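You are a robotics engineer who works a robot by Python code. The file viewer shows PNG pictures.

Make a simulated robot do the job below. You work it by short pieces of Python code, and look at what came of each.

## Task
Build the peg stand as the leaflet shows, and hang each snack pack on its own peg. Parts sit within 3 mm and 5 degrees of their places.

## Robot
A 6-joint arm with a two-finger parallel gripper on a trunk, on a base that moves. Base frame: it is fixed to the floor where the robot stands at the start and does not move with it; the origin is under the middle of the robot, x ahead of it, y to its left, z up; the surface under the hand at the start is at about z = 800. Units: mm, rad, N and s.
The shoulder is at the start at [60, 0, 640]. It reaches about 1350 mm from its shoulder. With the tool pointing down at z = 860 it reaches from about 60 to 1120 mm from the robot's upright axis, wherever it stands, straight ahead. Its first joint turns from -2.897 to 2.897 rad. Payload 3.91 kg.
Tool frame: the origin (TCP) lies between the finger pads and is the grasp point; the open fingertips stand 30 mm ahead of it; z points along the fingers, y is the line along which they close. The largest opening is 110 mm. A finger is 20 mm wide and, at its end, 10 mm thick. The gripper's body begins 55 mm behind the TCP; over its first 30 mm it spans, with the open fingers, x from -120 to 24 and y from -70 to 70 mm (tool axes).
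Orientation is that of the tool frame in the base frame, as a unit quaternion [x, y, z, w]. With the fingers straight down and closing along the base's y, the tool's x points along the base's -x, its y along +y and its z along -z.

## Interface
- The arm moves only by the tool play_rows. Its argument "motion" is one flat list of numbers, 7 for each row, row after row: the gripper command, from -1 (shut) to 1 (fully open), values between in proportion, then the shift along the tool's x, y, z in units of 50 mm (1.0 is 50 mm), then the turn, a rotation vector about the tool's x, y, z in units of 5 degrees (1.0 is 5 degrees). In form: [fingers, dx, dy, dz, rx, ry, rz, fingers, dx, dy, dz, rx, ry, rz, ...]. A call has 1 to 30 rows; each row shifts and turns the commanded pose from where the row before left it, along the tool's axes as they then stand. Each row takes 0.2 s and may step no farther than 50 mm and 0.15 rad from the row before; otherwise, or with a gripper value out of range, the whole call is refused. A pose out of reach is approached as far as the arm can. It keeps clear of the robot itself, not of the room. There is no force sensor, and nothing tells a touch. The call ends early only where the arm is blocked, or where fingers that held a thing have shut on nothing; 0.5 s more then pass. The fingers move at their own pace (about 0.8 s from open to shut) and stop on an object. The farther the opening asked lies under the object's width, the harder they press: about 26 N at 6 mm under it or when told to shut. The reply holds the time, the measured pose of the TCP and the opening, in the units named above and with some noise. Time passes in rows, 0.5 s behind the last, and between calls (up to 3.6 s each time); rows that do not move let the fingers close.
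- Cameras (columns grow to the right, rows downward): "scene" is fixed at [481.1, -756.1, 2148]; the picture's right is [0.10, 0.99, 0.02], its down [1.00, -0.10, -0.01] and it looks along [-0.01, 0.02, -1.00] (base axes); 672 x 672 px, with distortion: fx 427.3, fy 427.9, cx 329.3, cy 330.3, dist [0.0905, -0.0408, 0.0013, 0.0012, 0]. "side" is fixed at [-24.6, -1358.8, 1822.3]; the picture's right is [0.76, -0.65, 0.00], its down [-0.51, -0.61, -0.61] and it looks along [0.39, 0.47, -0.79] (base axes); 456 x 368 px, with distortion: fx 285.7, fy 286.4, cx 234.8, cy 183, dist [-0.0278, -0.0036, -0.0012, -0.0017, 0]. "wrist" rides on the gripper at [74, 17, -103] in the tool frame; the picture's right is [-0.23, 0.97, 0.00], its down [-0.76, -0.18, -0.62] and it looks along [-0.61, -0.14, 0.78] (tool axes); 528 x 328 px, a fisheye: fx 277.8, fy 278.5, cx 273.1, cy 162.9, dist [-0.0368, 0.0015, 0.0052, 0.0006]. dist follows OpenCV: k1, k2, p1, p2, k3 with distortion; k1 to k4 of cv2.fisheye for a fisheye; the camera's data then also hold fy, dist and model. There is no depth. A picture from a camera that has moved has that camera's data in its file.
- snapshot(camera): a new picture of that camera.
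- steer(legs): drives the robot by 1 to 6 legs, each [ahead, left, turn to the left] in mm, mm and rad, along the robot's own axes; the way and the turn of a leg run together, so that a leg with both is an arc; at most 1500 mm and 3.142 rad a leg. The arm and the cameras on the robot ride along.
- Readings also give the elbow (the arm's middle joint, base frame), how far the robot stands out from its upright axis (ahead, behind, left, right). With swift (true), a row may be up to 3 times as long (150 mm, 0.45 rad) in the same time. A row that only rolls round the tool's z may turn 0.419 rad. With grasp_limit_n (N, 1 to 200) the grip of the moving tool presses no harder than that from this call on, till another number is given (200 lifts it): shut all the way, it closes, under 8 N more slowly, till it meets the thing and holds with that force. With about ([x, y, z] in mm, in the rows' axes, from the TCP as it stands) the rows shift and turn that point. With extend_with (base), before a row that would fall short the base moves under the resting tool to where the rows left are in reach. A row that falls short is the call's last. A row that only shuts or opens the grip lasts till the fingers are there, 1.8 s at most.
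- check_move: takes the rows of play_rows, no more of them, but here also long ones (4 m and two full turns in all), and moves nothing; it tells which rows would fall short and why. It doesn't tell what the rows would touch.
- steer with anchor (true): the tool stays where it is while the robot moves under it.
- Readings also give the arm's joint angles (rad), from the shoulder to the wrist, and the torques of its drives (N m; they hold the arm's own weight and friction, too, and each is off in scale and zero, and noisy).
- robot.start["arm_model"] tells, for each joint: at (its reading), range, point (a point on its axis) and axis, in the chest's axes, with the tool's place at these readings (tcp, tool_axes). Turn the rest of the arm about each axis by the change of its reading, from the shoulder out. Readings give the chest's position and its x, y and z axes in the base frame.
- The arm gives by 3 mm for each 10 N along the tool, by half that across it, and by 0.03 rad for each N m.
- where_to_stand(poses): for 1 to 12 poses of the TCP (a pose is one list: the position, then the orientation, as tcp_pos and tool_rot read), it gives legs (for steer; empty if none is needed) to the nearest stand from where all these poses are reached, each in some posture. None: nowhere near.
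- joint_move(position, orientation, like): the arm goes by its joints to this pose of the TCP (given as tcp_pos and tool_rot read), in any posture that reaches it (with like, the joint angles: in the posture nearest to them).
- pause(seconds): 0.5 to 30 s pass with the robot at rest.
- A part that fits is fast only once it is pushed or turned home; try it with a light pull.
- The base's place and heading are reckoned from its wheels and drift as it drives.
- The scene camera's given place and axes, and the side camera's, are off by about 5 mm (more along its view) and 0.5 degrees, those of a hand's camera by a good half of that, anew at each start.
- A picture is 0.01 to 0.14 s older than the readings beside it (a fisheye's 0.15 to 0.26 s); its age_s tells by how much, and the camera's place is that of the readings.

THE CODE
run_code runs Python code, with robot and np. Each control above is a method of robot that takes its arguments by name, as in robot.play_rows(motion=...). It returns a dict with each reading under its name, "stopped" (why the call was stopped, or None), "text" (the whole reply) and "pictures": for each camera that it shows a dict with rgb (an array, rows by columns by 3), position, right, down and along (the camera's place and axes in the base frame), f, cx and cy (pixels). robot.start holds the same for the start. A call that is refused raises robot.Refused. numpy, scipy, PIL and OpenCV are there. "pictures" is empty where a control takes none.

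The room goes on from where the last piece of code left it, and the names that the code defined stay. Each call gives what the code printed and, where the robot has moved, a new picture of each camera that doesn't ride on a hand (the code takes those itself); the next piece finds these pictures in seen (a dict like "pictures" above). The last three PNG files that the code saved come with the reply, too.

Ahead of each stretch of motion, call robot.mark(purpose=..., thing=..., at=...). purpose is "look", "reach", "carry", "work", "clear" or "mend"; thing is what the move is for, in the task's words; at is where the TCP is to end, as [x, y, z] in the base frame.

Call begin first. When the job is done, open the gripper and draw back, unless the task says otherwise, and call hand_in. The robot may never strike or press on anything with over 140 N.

Request:
begin()

```text
The code runs in /workdir/runs/start0.
time_s: 0.0
tcp_pos: [537.2, -314.0, 1101.3]
tool_rot: [0.0, 1.0, -0.001, 0.0]
gripper_width: 110.0
joint angles: [0.585, -0.038, 0.0, 1.559, 0.0, 1.62, -0.585]
joint torques: [2.08, -24.03, 0.62, -26.53, 0.54, -0.19, 0.12]
elbow: [81.8, -12.4, 1234.8]
robot x, y, heading: [2.8, -0.7, 0.0]
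stands out: [660.0, 305.0, 305.0, 385.0]
chest position: [61.5, -1.1, 640.3]
chest axes: [[1.0, 0.0, -0.0025], [0.0, 1.0, 0.001], [0.0025, -0.001, 1.0]]
at 0 s; pictures: scene, side
```

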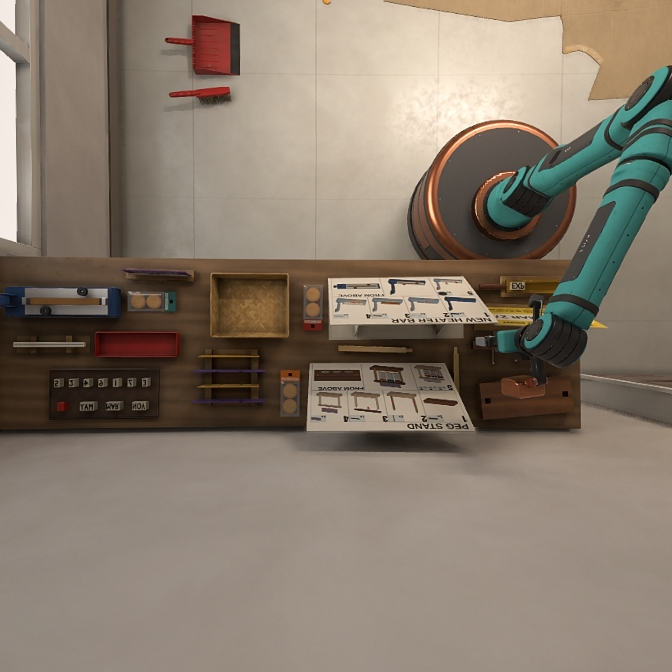

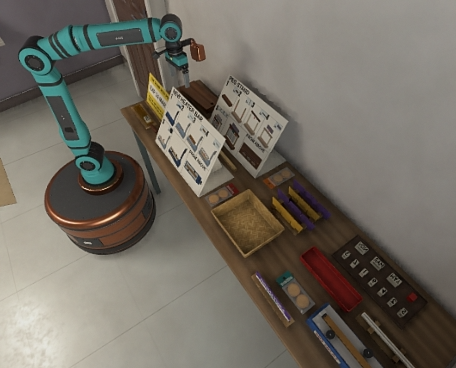

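```python
from PIL import Image
import cv2, json
print(robot.start.keys())
for k,v in robot.start.items():
    if k not in('pictures',): print(k, v)
for c,p in robot.start['pictures'].items():
    print(c,{k:v for k,v in p.items() if k!='rgb'})
def up(rgb,box,s,name,rot=0):
    im=Image.fromarray(rgb).crop(box); im=im.resize((int(im.width*s),int(im.height*s)),Image.LANCZOS)
    if rot: im=im.rotate(rot,expand=True)
    im.save(name)
sc=robot.start['pictures']['scene']
up(sc['rgb'],(290,250,620,450),4,'a.png',180)
up(sc['rgb'],(0,250,330,450),4,'b.png',180)
w=robot.snapshot(camera='wrist')
print(w['text'])
wp=w['pictures']['wrist']
print({k:v for k,v in wp.items() if k!='rgb'})
up(wp['rgb'],(0,0,528,328),2.5,'c.png')
```

```text
dict_keys(['stopped', 'text', 'time_s', 'tcp_pos', 'tool_rot', 'gripper_width', 'joint angles', 'joint torques', 'elbow', 'robot x, y, heading', 'stands out', 'chest position', 'chest axes', 'pictures', 'arm_model'])
stopped None
text time_s: 0.0
tcp_pos: [537.2, -314.0, 1101.3]
tool_rot: [0.0, 1.0, -0.001, 0.0]
gripper_width: 110.0
joint angles: [0.585, -0.038, 0.0, 1.559, 0.0, 1.62, -0.585]
joint torques: [2.08, -24.03, 0.62, -26.53, 0.54, -0.19, 0.12]
elbow: [81.8, -12.4, 1234.8]
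robot x, y, heading: [2.8, -0.7, 0.0]
stands out: [660.0, 305.0, 305.0, 385.0]
chest position: [61.5, -1.1, 640.3]
chest axes: [[1.0, 0.0, -0.0025], [0.0, 1.0, 0.001], [0.0025, -0.001, 1.0]]
time_s 0.0
tcp_pos [537.2, -314.0, 1101.3]
tool_rot [0.0, 1.0, -0.001, 0.0]
gripper_width 110.0
joint angles [0.585, -0.038, 0.0, 1.559, 0.0, 1.62, -0.585]
joint torques [2.08, -24.03, 0.62, -26.53, 0.54, -0.19, 0.12]
elbow [81.8, -12.4, 1234.8]
robot x, y, heading [2.8, -0.7, 0.0]
stands out [660.0, 305.0, 305.0, 385.0]
chest position [61.5, -1.1, 640.3]
chest axes [[1.0, 0.0, -0.0025], [0.0, 1.0, 0.001], [0.0025, -0.001, 1.0]]
arm_model {'at': [0.58434, -0.03822, 0.0, 1.55806, -0.00052, 1.61879, -0.58469], 'range': [[-2.86234, 2.86234], [-1.46608, 2.05949], [0.0, 0.0], [0.03491, 2.56563], [-2.86234, 2.86234], [-2.00713, 2.00713], [-3.00197, 3.00197]], 'point': [[-1.2, 0.5, -149.3], [-1.6, 0.7, 0.7], [-7.7, 4.6, 178.4], [16.5, -11.7, 594.9], [160.3, -106.8, 650.4], [470.2, -311.8, 670.4], [470.5, -312.0, 600.4]], 'axis': [[0.0025, -0.001, -1.0], [0.5517, 0.8341, 0.0005], [0.0, 0.0, 0.0], [0.5517, 0.8341, 0.0005], [0.8329, -0.5509, 0.0536], [0.5517, 0.834, -0.0001], [0.0046, -0.0031, -1.0]], 'slides': [False, False, False, False, False, False, False], 'tcp': [471.1, -312.4, 465.4], 'tool_axes': [[-1.0, -0.0003, -0.0046], [-0.0003, 1.0, -0.0031], [0.0046, -0.0031, -1.0]]}
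scene {'position': array([ 481.1, -756.1, 2148. ]), 'right': array([0.0969, 0.995 , 0.0222]), 'down': array([ 0.9953, -0.0968, -0.0091]), 'along': array([-0.0069,  0.023 , -0.9997]), 'f': 427.3, 'cx': 329.3, 'cy': 330.3, 'fy': 427.9, 'dist': array([ 0.0905, -0.0408,  0.0013,  0.0012,  0.    ]), 'model': 'radial', 'age_s': 0.03}
wrist {'position': array([ 462.5, -297.7, 1203.5]), 'right': array([ 0.2276,  0.9737, -0.0032]), 'down': array([ 0.7625, -0.1762,  0.6225]), 'along': array([ 0.6055, -0.1442, -0.7827]), 'f': 277.8, 'cx': 273.1, 'cy': 162.9, 'fy': 278.5, 'dist': array([-0.0368,  0.0015,  0.0052,  0.0006]), 'model': 'fisheye', 'age_s': 0.197}
side {'position': array([  -24.6, -1358.8,  1822.3]), 'right': array([ 0.7638, -0.6455,  0.    ]), 'down': array([-0.5117, -0.6055, -0.6096]), 'along': array([ 0.3934,  0.4656, -0.7927]), 'f': 285.7, 'cx': 234.8, 'cy': 183.0, 'fy': 286.4, 'dist': array([-0.0278, -0.0036, -0.0012, -0.0017,  0.    ]), 'model': 'radial', 'age_s': 0.028}
taken
{'position': array([ 462.5, -297.7, 1203.5]), 'right': array([ 0.2276,  0.9737, -0.0032]), 'down': array([ 0.7625, -0.1762,  0.6225]), 'along': array([ 0.6055, -0.1442, -0.7827]), 'f': 277.8, 'cx': 273.1, 'cy': 162.9, 'fy': 278.5, 'dist': array([-0.0368,  0.0015,  0.0052,  0.0006]), 'model': 'fisheye', 'age_s': 0.197}
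at 0 s; pictures: a.png, b.png, c.png
```

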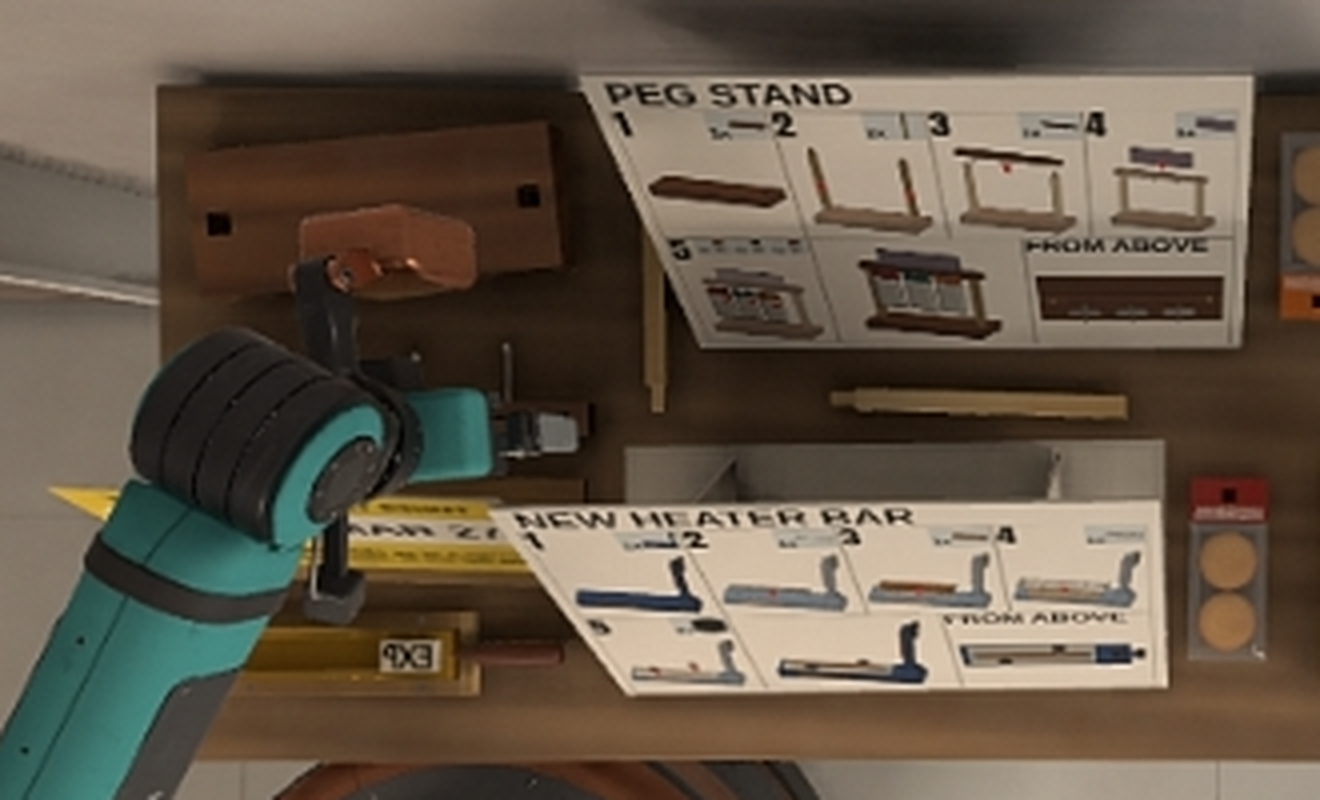

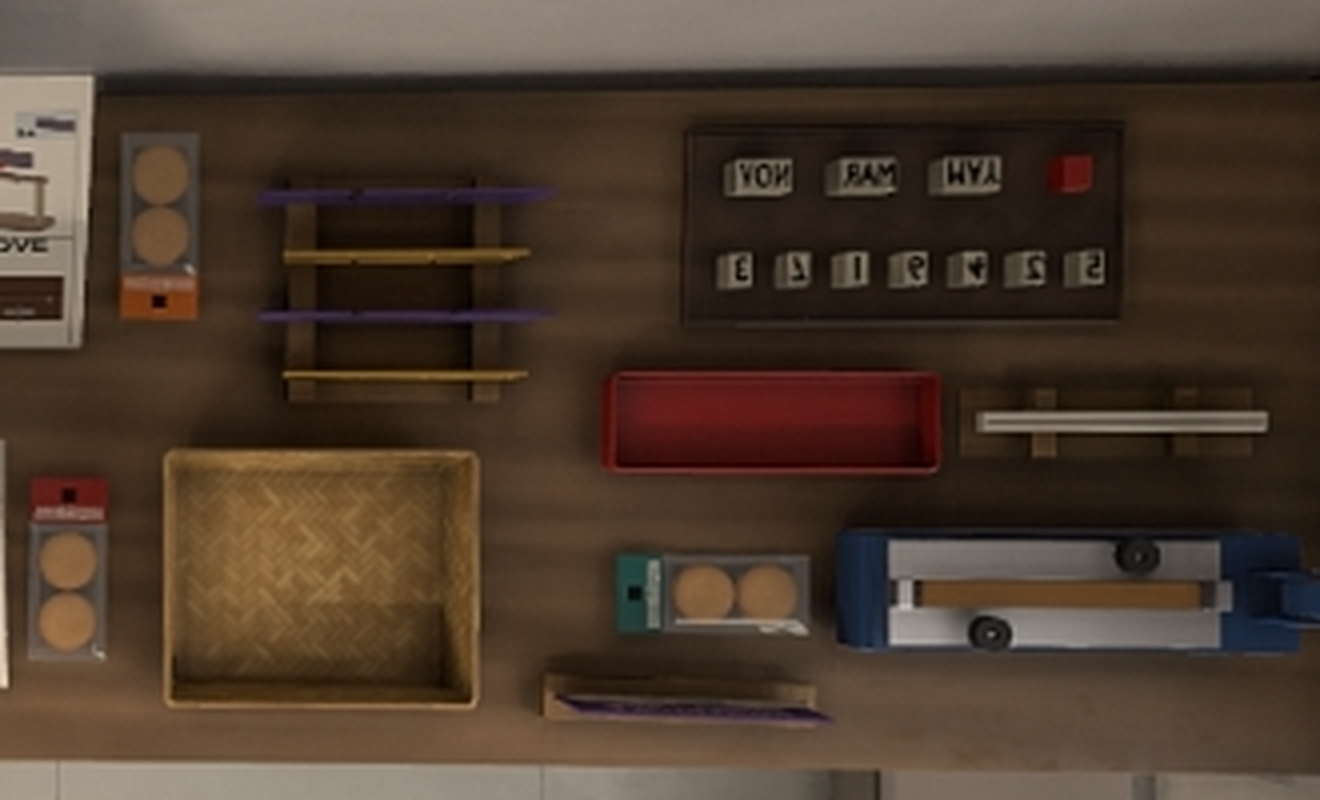

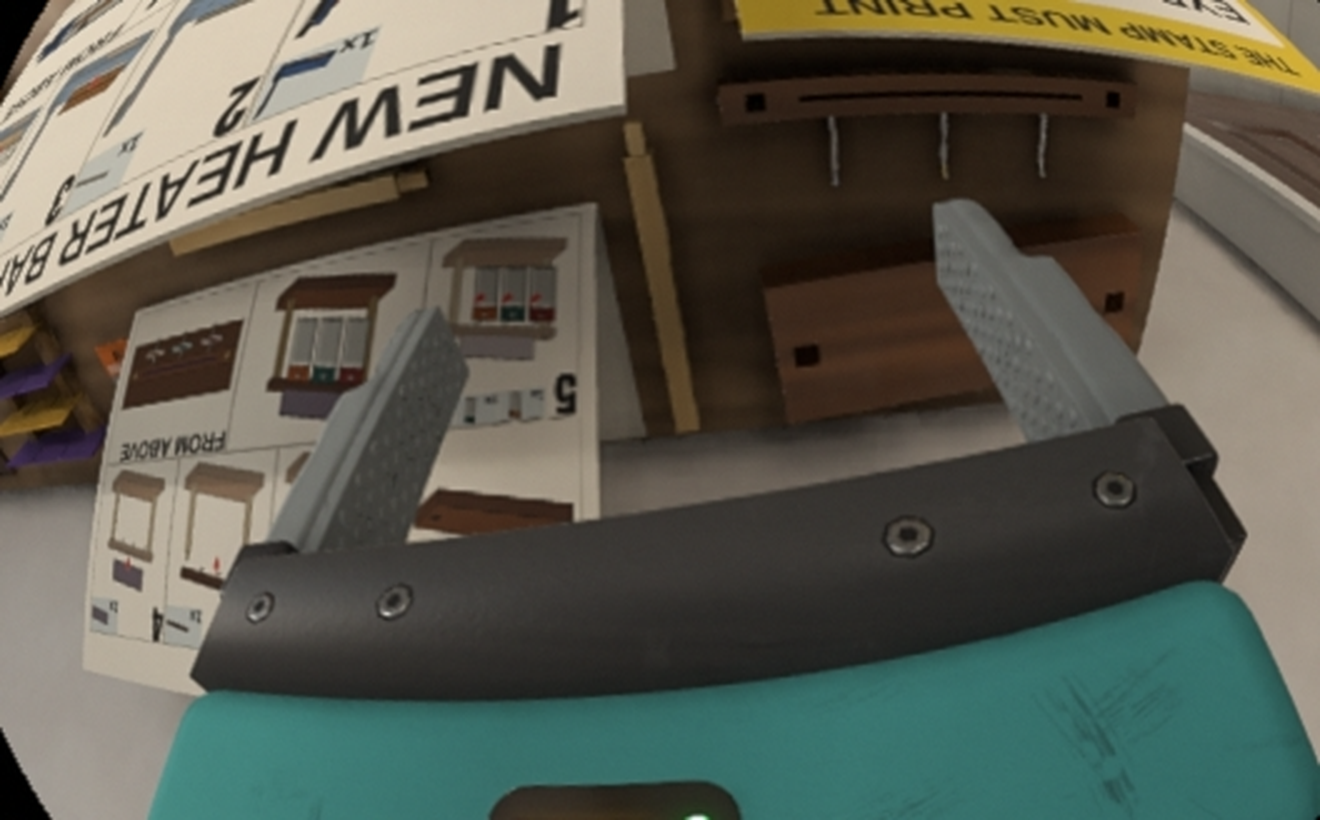

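```python
from scipy.spatial.transform import Rotation as Rot
def camR(p):
    M=np.array([p['right'],p['down'],p['along']],float); U,S,Vt=np.linalg.svd(M); return U@Vt
def Kmat(p): return np.array([[p['f'],0,p['cx']],[0,p['fy'],p['cy']],[0,0,1.]])
def proj(p,X):
    X=np.asarray(X,float); sh=X.shape[:-1]
    Xc=(X.reshape(-1,3)-p['position'])@camR(p).T
    d=p['dist']
    if p['model']=='fisheye':
        r=np.hypot(Xc[:,0],Xc[:,1]); th=np.arctan2(r,Xc[:,2])
        td=th*(1+d[0]*th**2+d[1]*th**4+d[2]*th**6+d[3]*th**8)
        s=td/np.maximum(r,1e-9); x=Xc[:,0]*s;y=Xc[:,1]*s
    else:
        a=Xc[:,0]/Xc[:,2];b=Xc[:,1]/Xc[:,2];r2=a*a+b*b
        k=1+d[0]*r2+d[1]*r2**2+d[4]*r2**3
        x=a*k+2*d[2]*a*b+d[3]*(r2+2*a*a); y=b*k+d[2]*(r2+2*b*b)+2*d[3]*a*b
    return np.stack([x*p['f']+p['cx'],y*p['fy']+p['cy']],-1).reshape(sh+(2,))
def ray(p,uv):
    uv=np.asarray(uv,float).reshape(-1,1,2)
    if p['model']=='fisheye':
        x=(uv[:,0,0]-p['cx'])/p['f'];y=(uv[:,0,1]-p['cy'])/p['fy'];td=np.hypot(x,y);th=td.copy();d=p['dist']
        for i in range(20):
            th=th-(th*(1+d[0]*th**2+d[1]*th**4+d[2]*th**6+d[3]*th**8)-td)/(1+3*d[0]*th**2+5*d[1]*th**4+7*d[2]*th**6+9*d[3]*th**8)
        v=np.stack([x/np.maximum(td,1e-9)*np.sin(th),y/np.maximum(td,1e-9)*np.sin(th),np.cos(th)],-1)
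    else:
        n=cv2.undistortPointsIter(uv,Kmat(p),np.array(p['dist']),None,None,(3,50,1e-9))[:,0]
        v=np.c_[n,np.ones(len(n))]; v/=np.linalg.norm(v,axis=1)[:,None]
    return v@camR(p)
def atz(p,uv,z):
    v=ray(p,uv); t=(z-p['position'][2])/v[:,2]; r=p['position']+v*t[:,None]
    return r[0] if len(r)==1 else r
def tri(obs):
    A=np.zeros((3,3));b=np.zeros(3)
    for p,uv in obs:
        v=ray(p,uv)[0];M=np.eye(3)-np.outer(v,v);A+=M;b+=M@p['position']
    X=np.linalg.solve(A,b)
    return X,[np.round(proj(p,X)-np.array(uv),1) for p,uv in obs]
def snap(cam,n=6):
    ps=[robot.snapshot(camera=cam)['pictures'][cam] for i in range(n)]
    p=dict(ps[-1]); p['rgb']=np.clip(np.mean([q['rgb'].astype(float) for q in ps],0)+.5,0,255).astype(np.uint8)
    for k in('position','right','down','along'): p[k]=np.mean([q[k] for q in ps],0)
    return p
def plane(p,o,u,v,W,H,s):
    a,b=np.meshgrid(np.arange(int(W*s))/s,np.arange(int(H*s))/s)
    X=np.array(o,float)+a[...,None]*np.array(u,float)+b[...,None]*np.array(v,float)
    m=proj(p,X).astype(np.float32)
    return cv2.remap(p['rgb'],m[...,0],m[...,1],cv2.INTER_CUBIC)
def gam(im,g=0.65): return (255*(im/255.)**g).astype(np.uint8)
def top(p,z,x0,x1,y0,y1,s,name,step=50,g=0.65):
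    # x up, y to the left
    im=gam(plane(p,[x1,y1,z],[0,-1,0],[-1,0,0],y1-y0,x1-x0,s),g).copy()
    ov=im.copy()
    for x in range(int(np.ceil(x0/step)*step),int(x1)+1,step):
        r=int(round((x1-x)*s));cv2.line(ov,(0,r),(im.shape[1],r),(0,255,255),1);cv2.putText(im,str(x),(2,r-2),0,0.45,(255,255,0),1);cv2.putText(ov,str(x),(2,r-2),0,0.45,(255,255,0),1)
    for y in range(int(np.ceil(y0/step)*step),int(y1)+1,step):
        c=int(round((y1-y)*s));cv2.line(ov,(c,0),(c,im.shape[0]),(0,255,255),1);cv2.putText(im,str(y),(c+2,12),0,0.45,(255,255,0),1);cv2.putText(ov,str(y),(c+2,12),0,0.45,(255,255,0),1)
    im=cv2.addWeighted(im,.75,ov,.25,0)
    Image.fromarray(im).save(name)
S0=snap('scene',10);D0=snap('side',10);W0=snap('wrist',10)
top(S0,800,200,850,-1000,150,1.3,'a.png')
top(W0,800,200,850,-1000,150,1.3,'b.png')
up(gam(D0['rgb'],.75),(110,40,350,260),5,'c.png')
print(robot.snapshot(camera='side')['text'])
```

```text
taken
at 0 s; pictures: a.png, b.png, c.png
```

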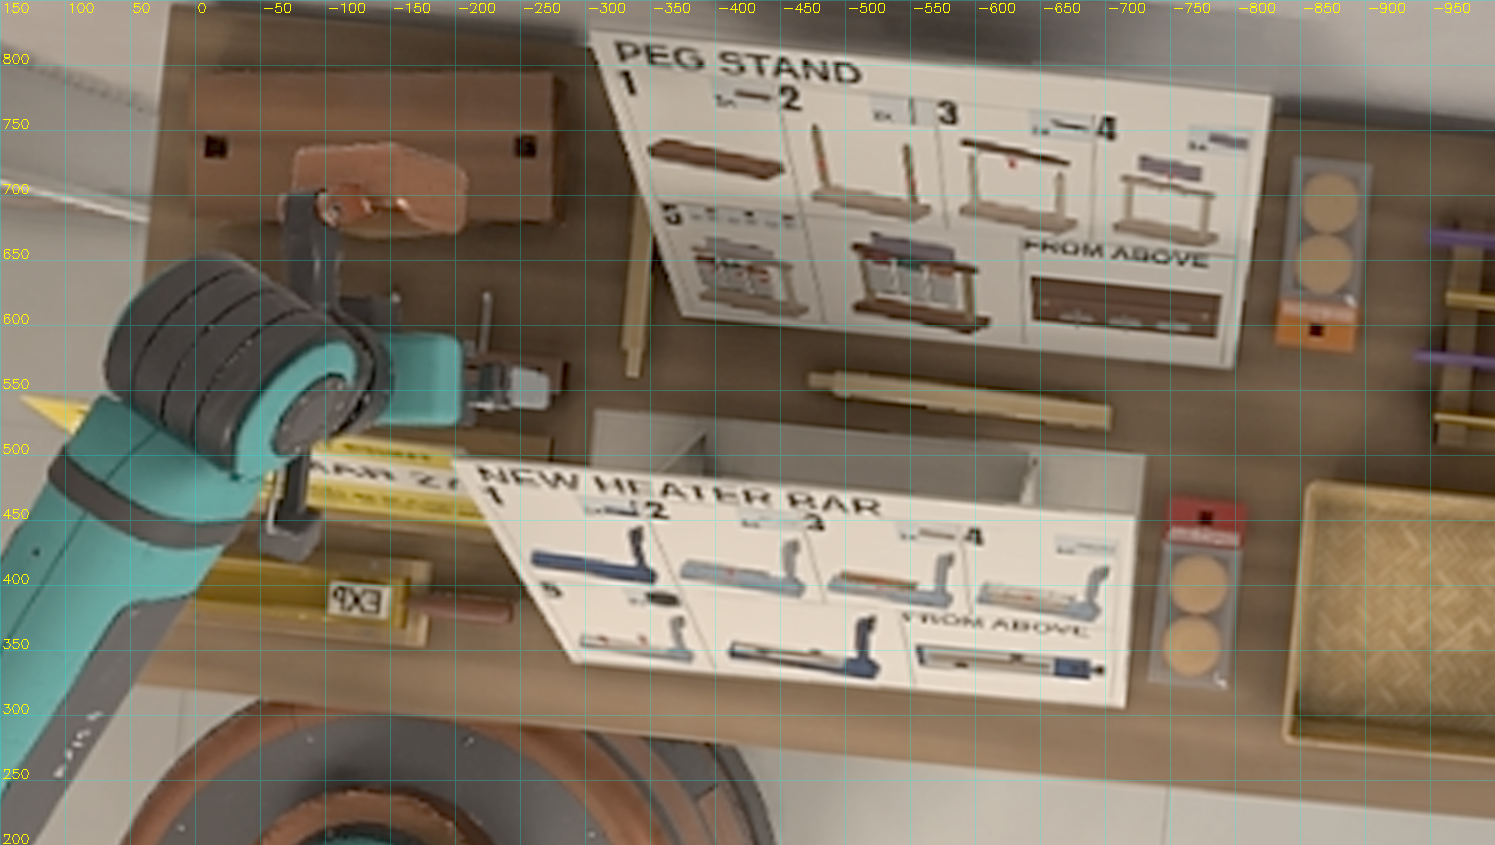

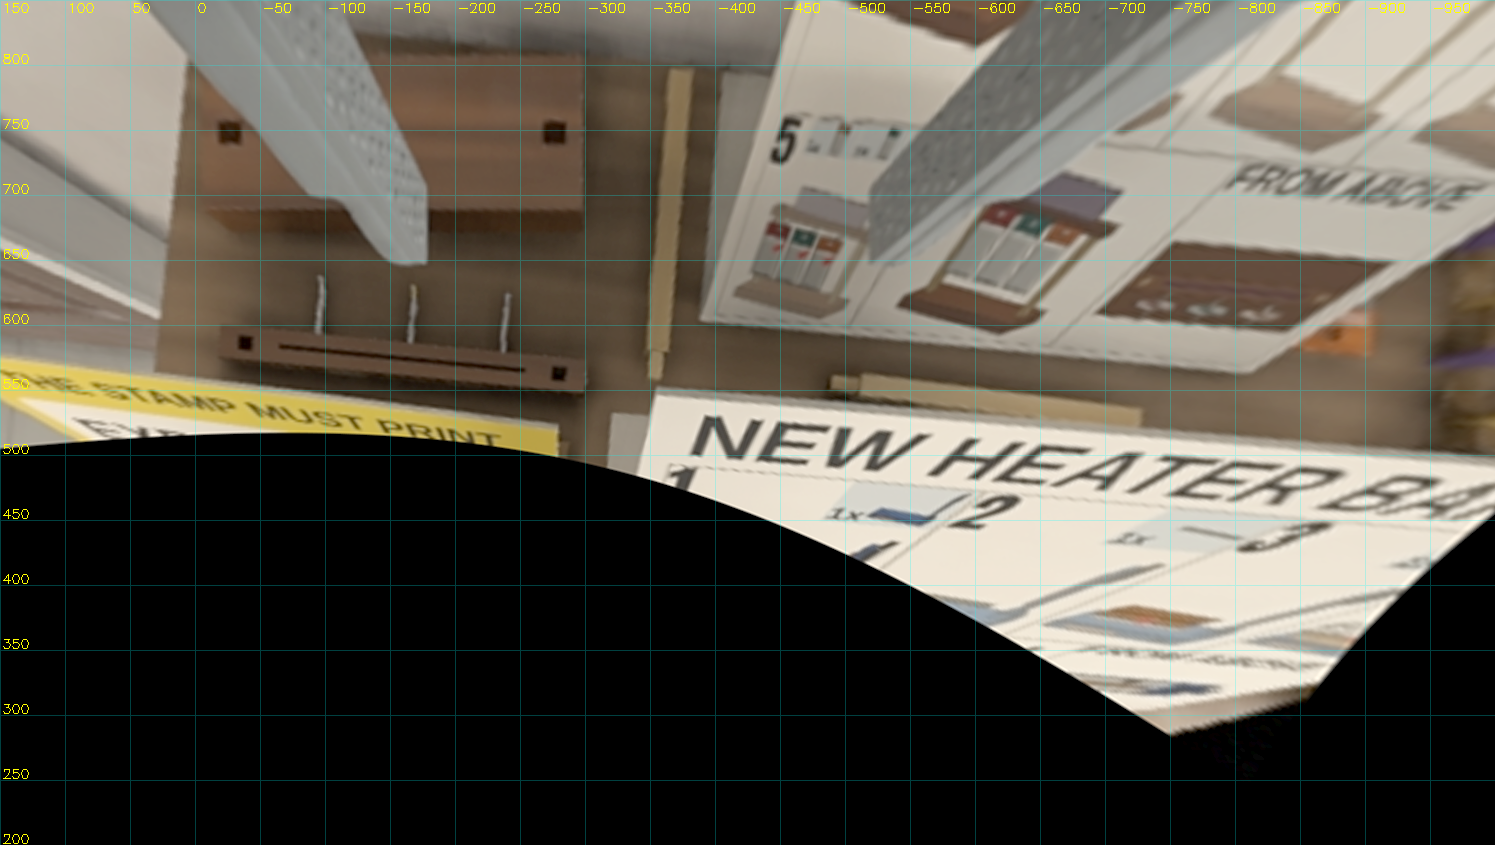

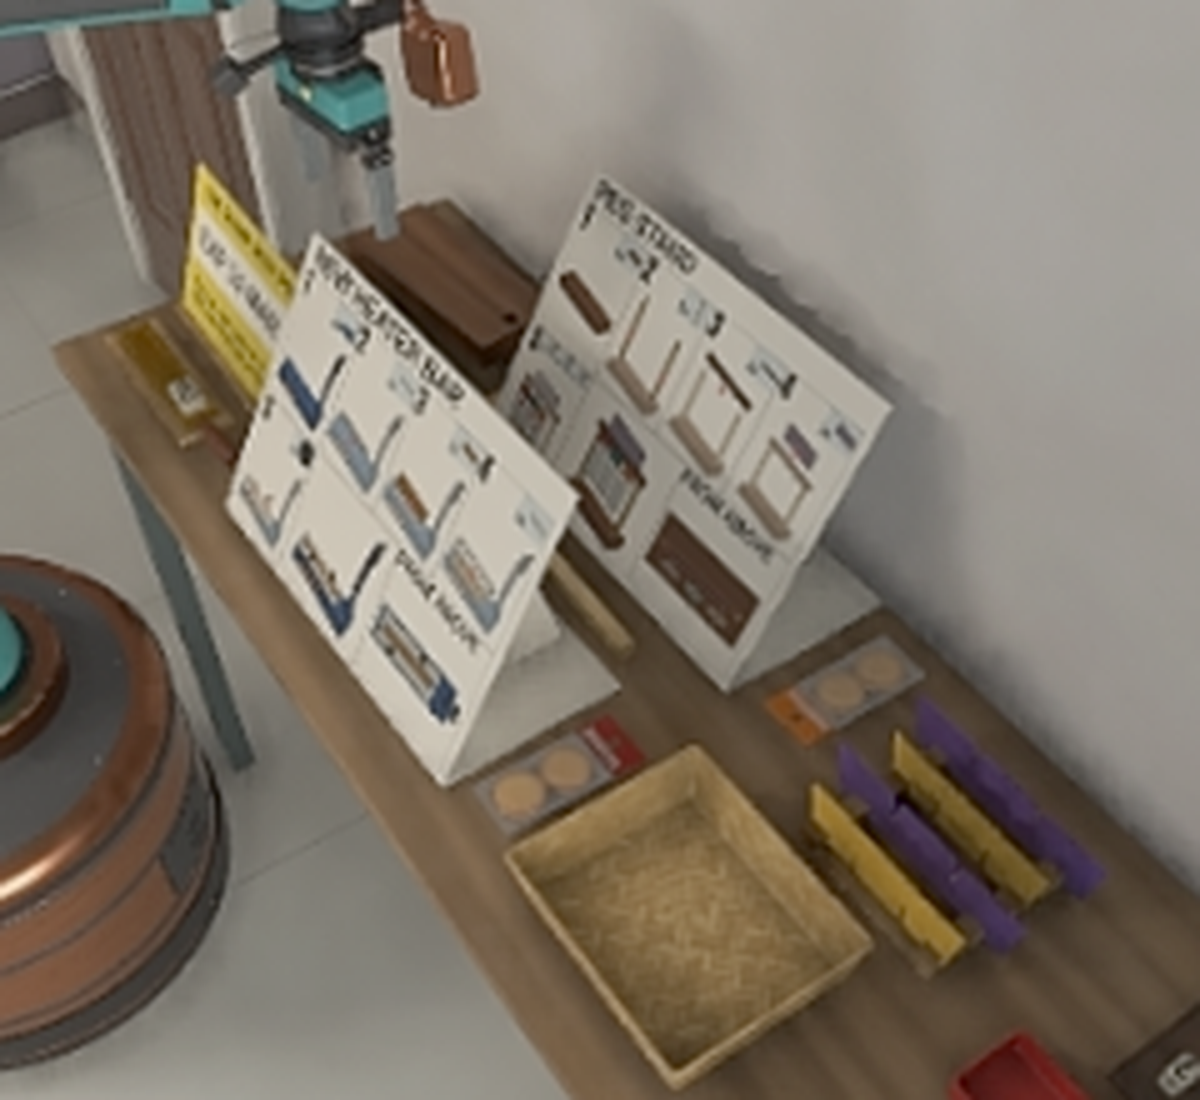

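```python
def zoom(p,box,s,name,g=0.7,step=10,pts=None,lines=None,grid=True):
    rgb=p['rgb'] if isinstance(p,dict) else p
    x0,y0,x1,y1=box
    a,b=np.meshgrid(x0+np.arange(int((x1-x0)*s))/s,y0+np.arange(int((y1-y0)*s))/s)
    im=gam(cv2.remap(rgb,a.astype(np.float32),b.astype(np.float32),cv2.INTER_CUBIC),g).copy()
    ov=im.copy()
    for x in range(int(np.ceil(x0/step)*step),int(x1),step):
        c=int(round((x-x0)*s));cv2.line(ov,(c,0),(c,im.shape[0] if grid else 20),(0,255,255),1)
        for q in(im,ov):cv2.putText(q,str(x),(c+2,12),0,0.4,(255,255,0),1)
    for y in range(int(np.ceil(y0/step)*step),int(y1),step):
        r=int(round((y-y0)*s));cv2.line(ov,(0,r),(im.shape[1] if grid else 20,r),(0,255,255),1)
        for q in(im,ov):cv2.putText(q,str(y),(2,r-2),0,0.4,(255,255,0),1)
    im=cv2.addWeighted(im,.8,ov,.2,0)
    f=lambda uv:(int(round((uv[0]-x0)*s*16)),int(round((uv[1]-y0)*s*16)))
    if pts is not None:
        for X in pts: cv2.circle(im,f(proj(p,X)),3*16,(255,0,0),1,cv2.LINE_AA,4)
    if lines is not None:
        for A,B in lines:
            P=proj(p,np.linspace(A,B,12))
            for i in range(11): cv2.line(im,f(P[i]),f(P[i+1]),(0,255,0),1,cv2.LINE_AA,4)
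    if name: Image.fromarray(im).save(name)
    return im
zoom(S0,(440,260,630,440),7,'a.png')
zoom(D0,(115,5,305,205),6,'b.png')
zoom(W0,(220,0,528,190),5,'c.png')
```

```text
at 0 s; pictures: a.png, b.png, c.png
```

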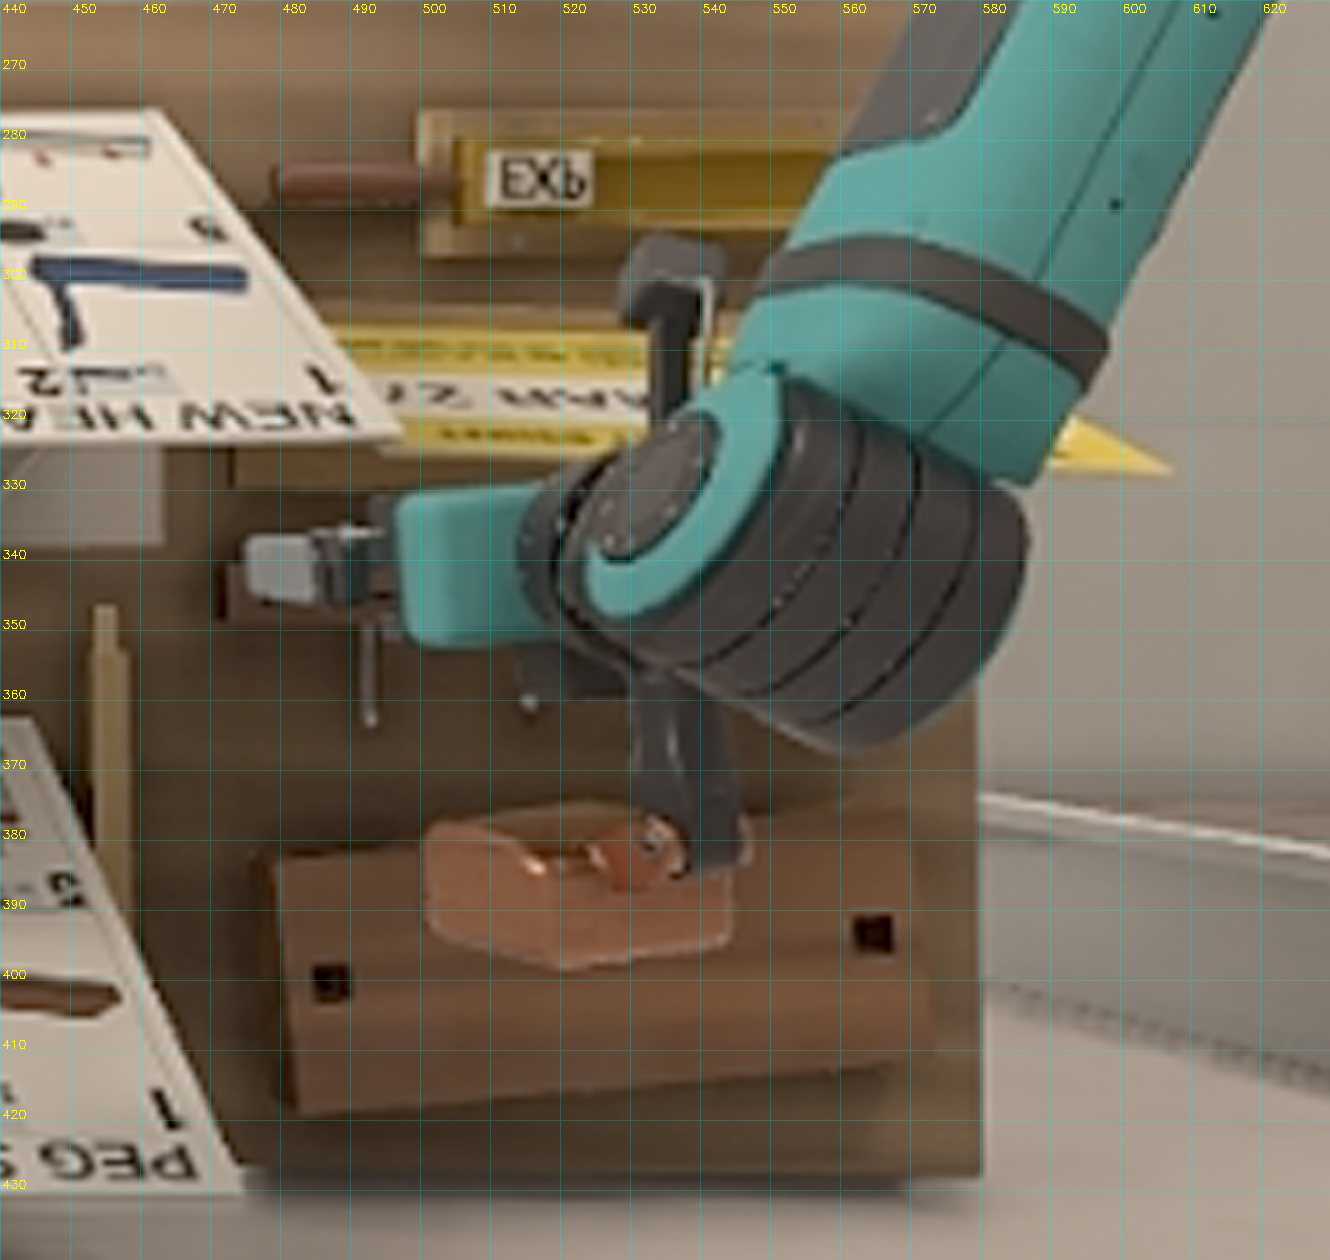

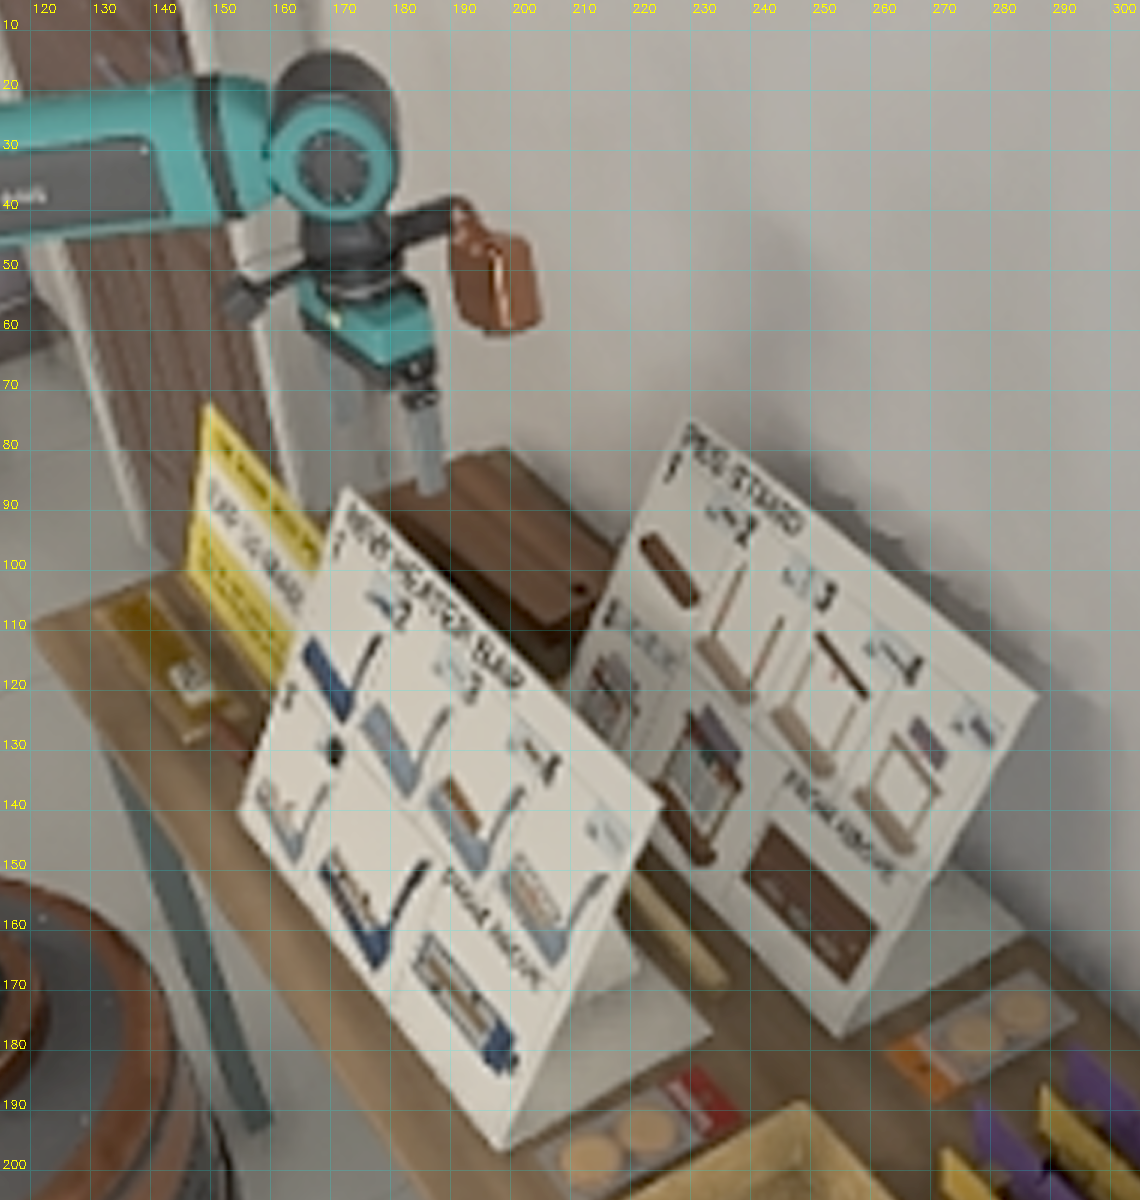

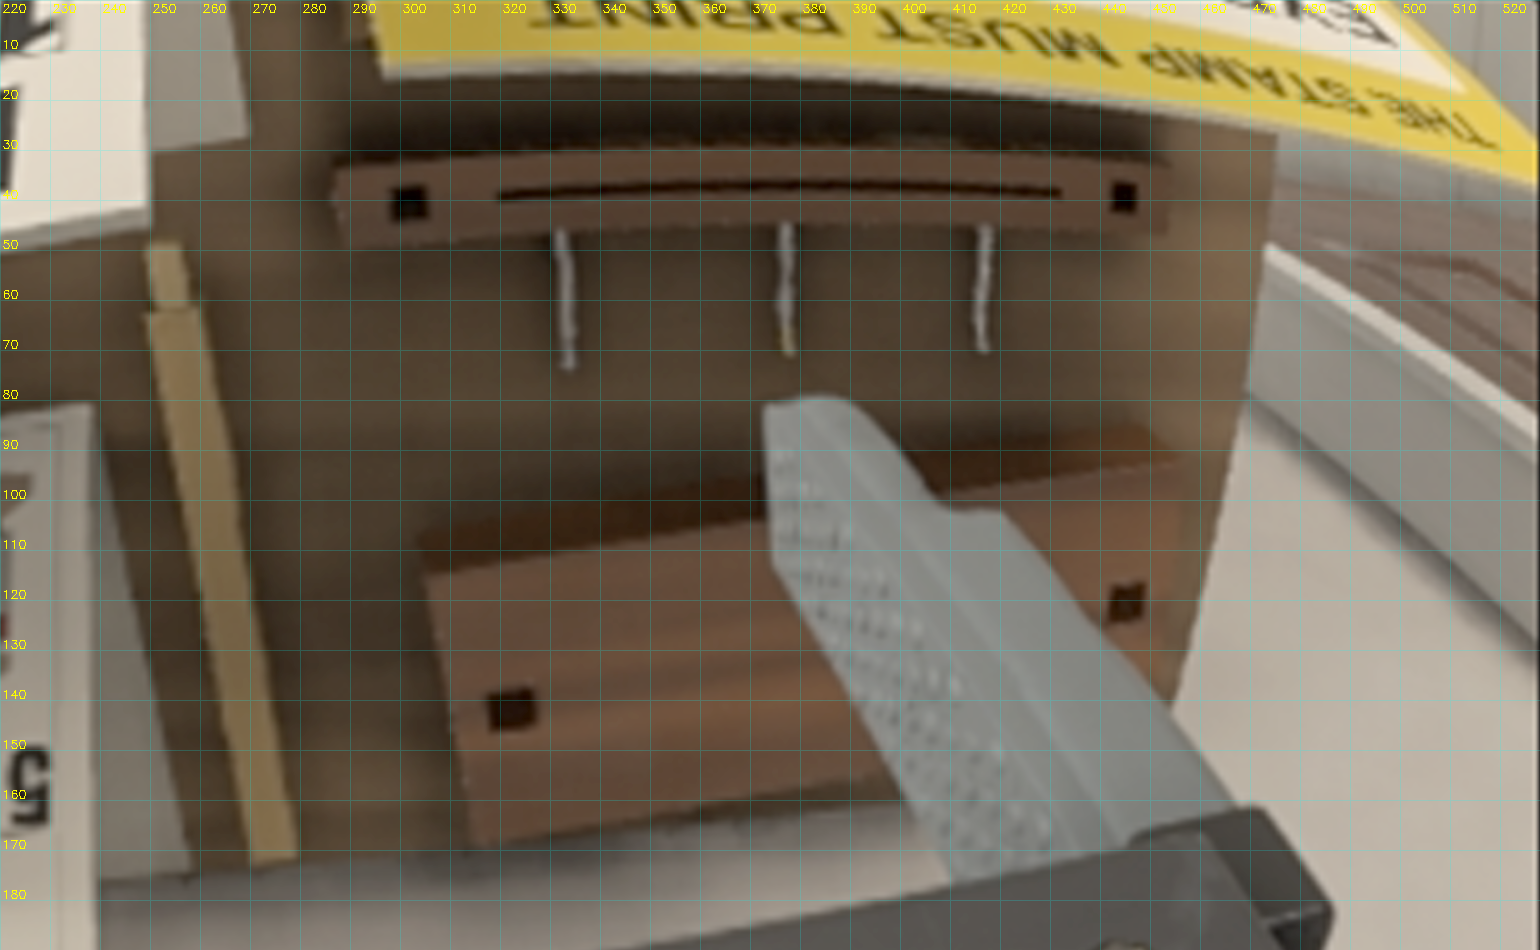

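```python
zoom(S0,(195,260,385,440),7,'a.png')
zoom(D0,(195,160,385,345),7,'b.png')
zoom(W0,(0,0,290,290),4.5,'c.png')
```

```text
at 0 s; pictures: a.png, b.png, c.png
```

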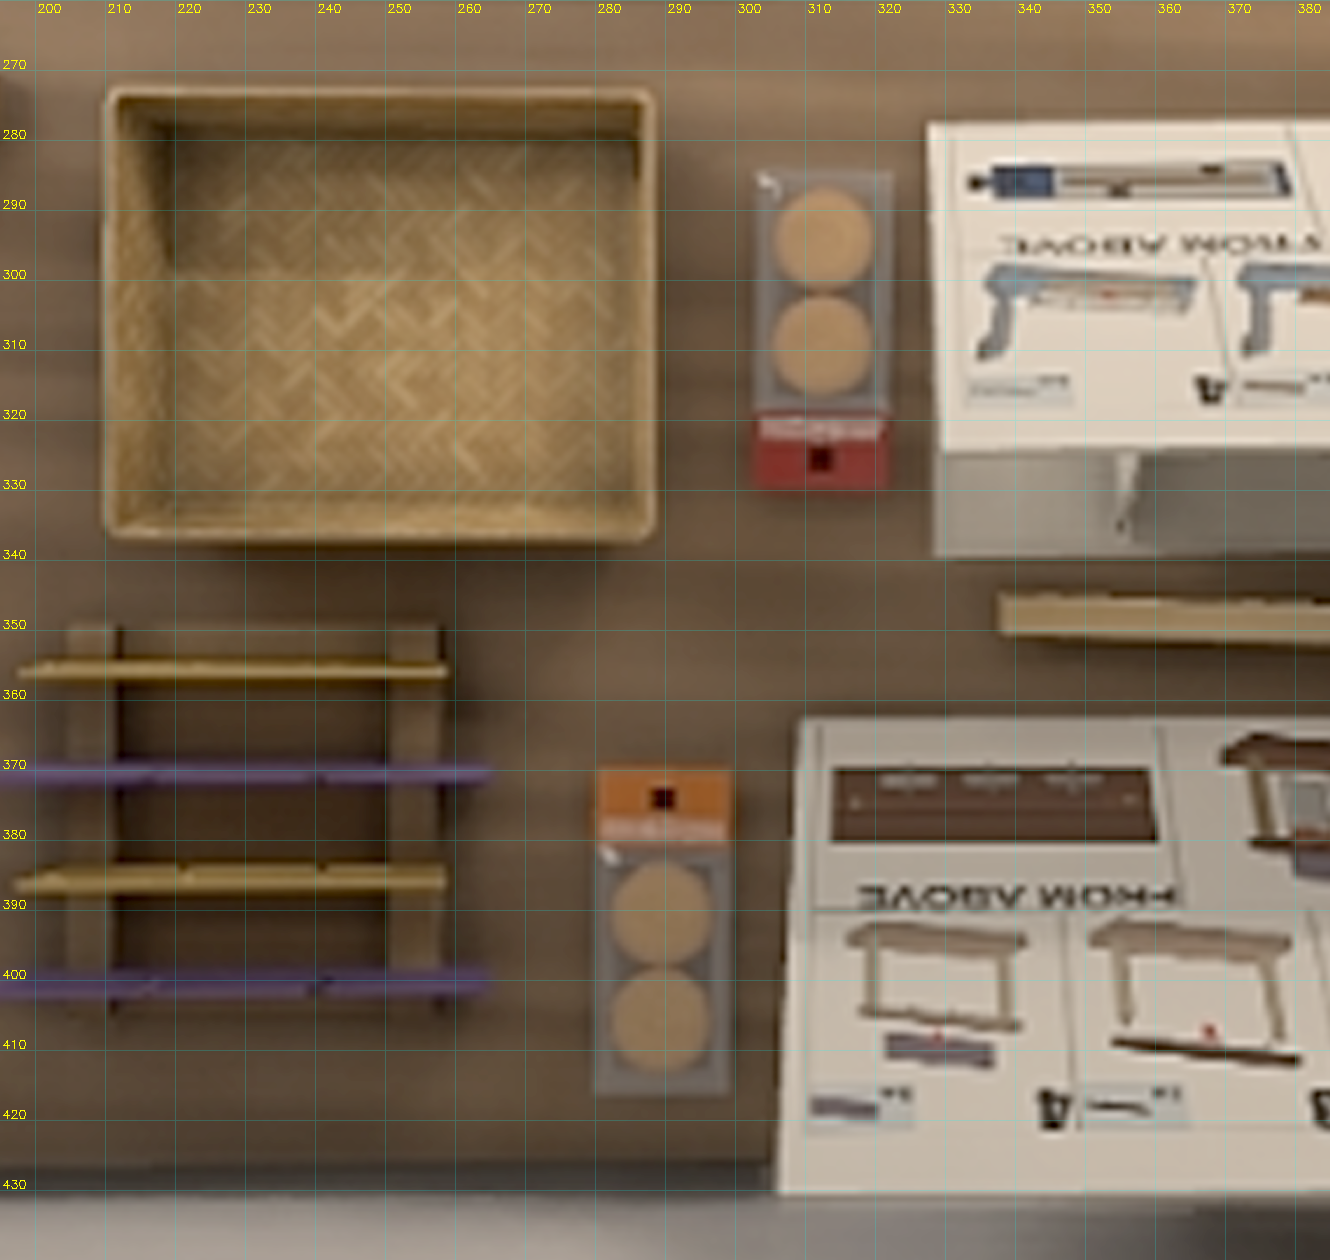

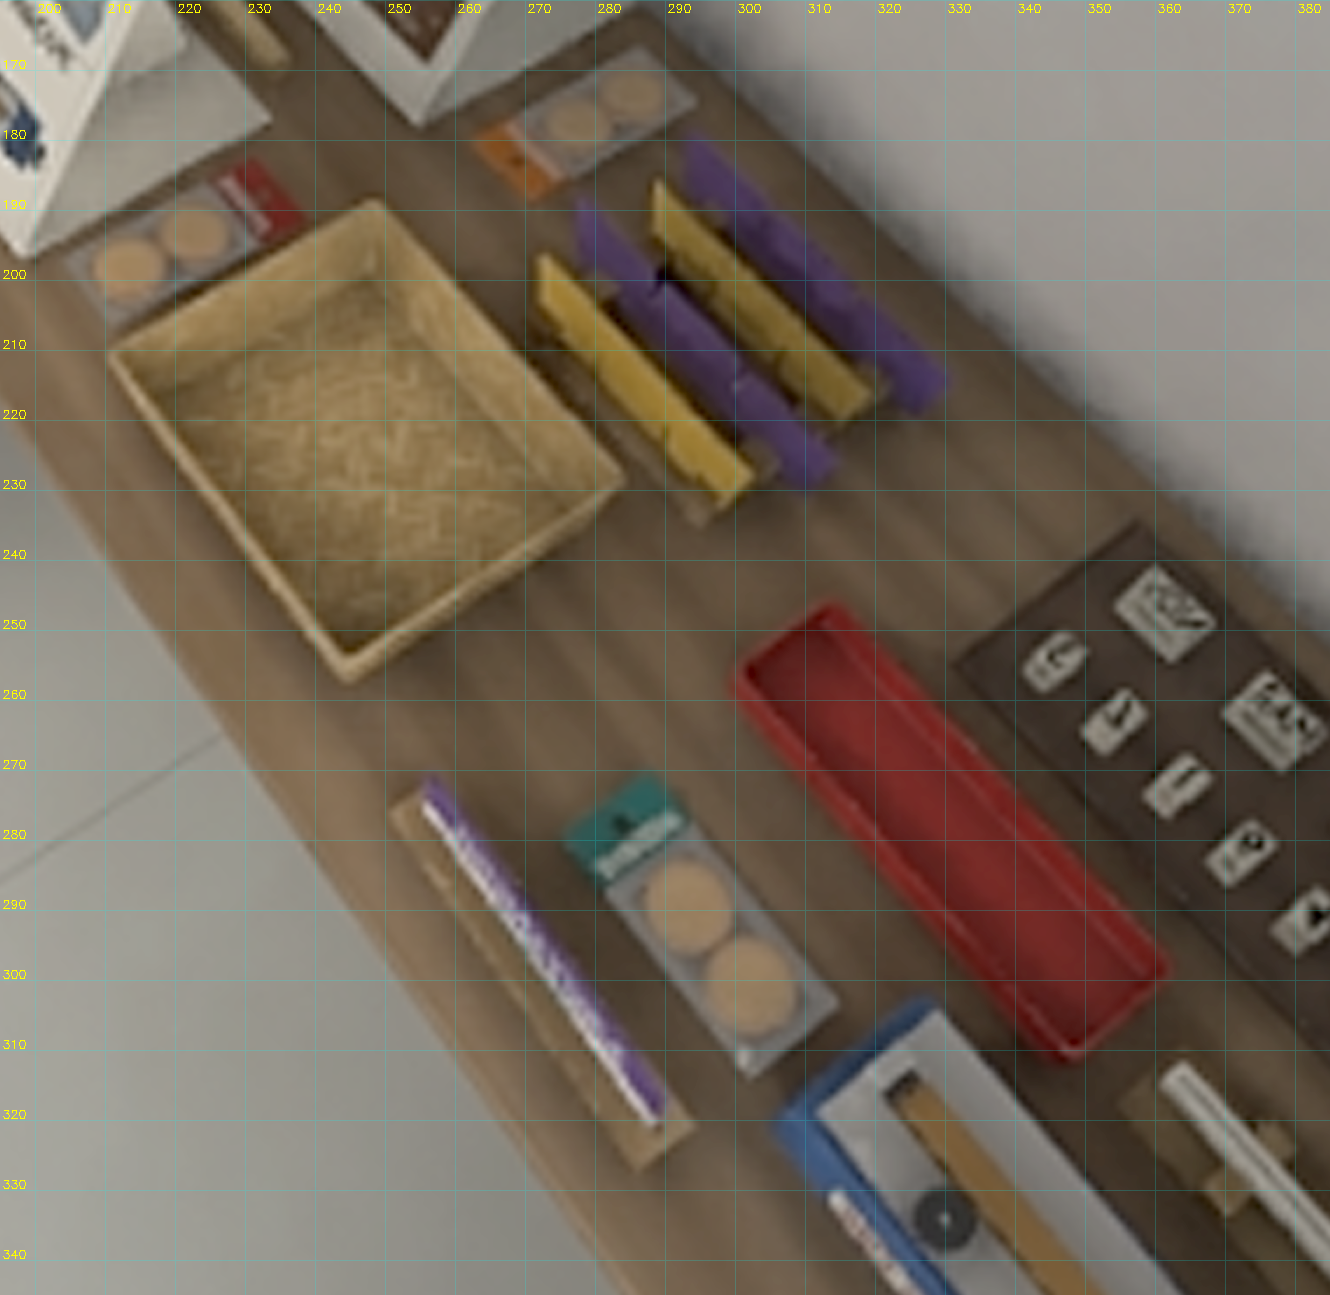

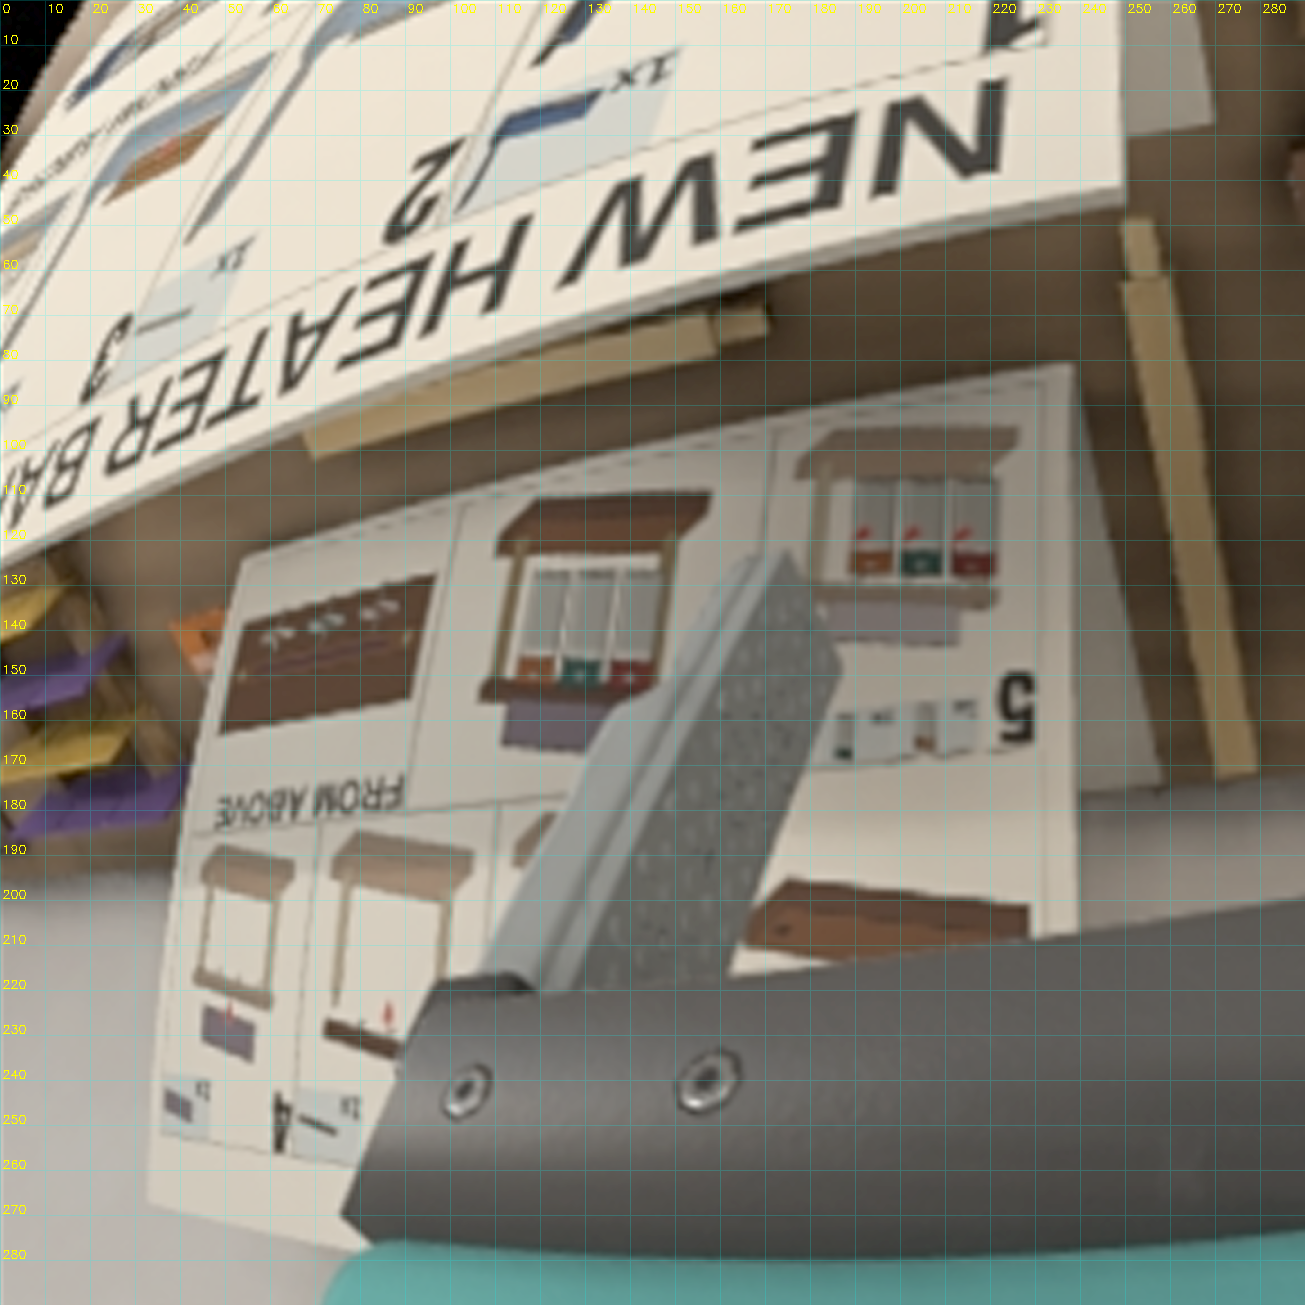

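```python
zoom(S0,(30,245,220,435),7,'a.png')
zoom(D0,(240,225,440,368),7,'b.png')
zoom(D0,(0,0,230,270),4.5,'c.png')
```

```text
at 0 s; pictures: a.png, b.png, c.png
```

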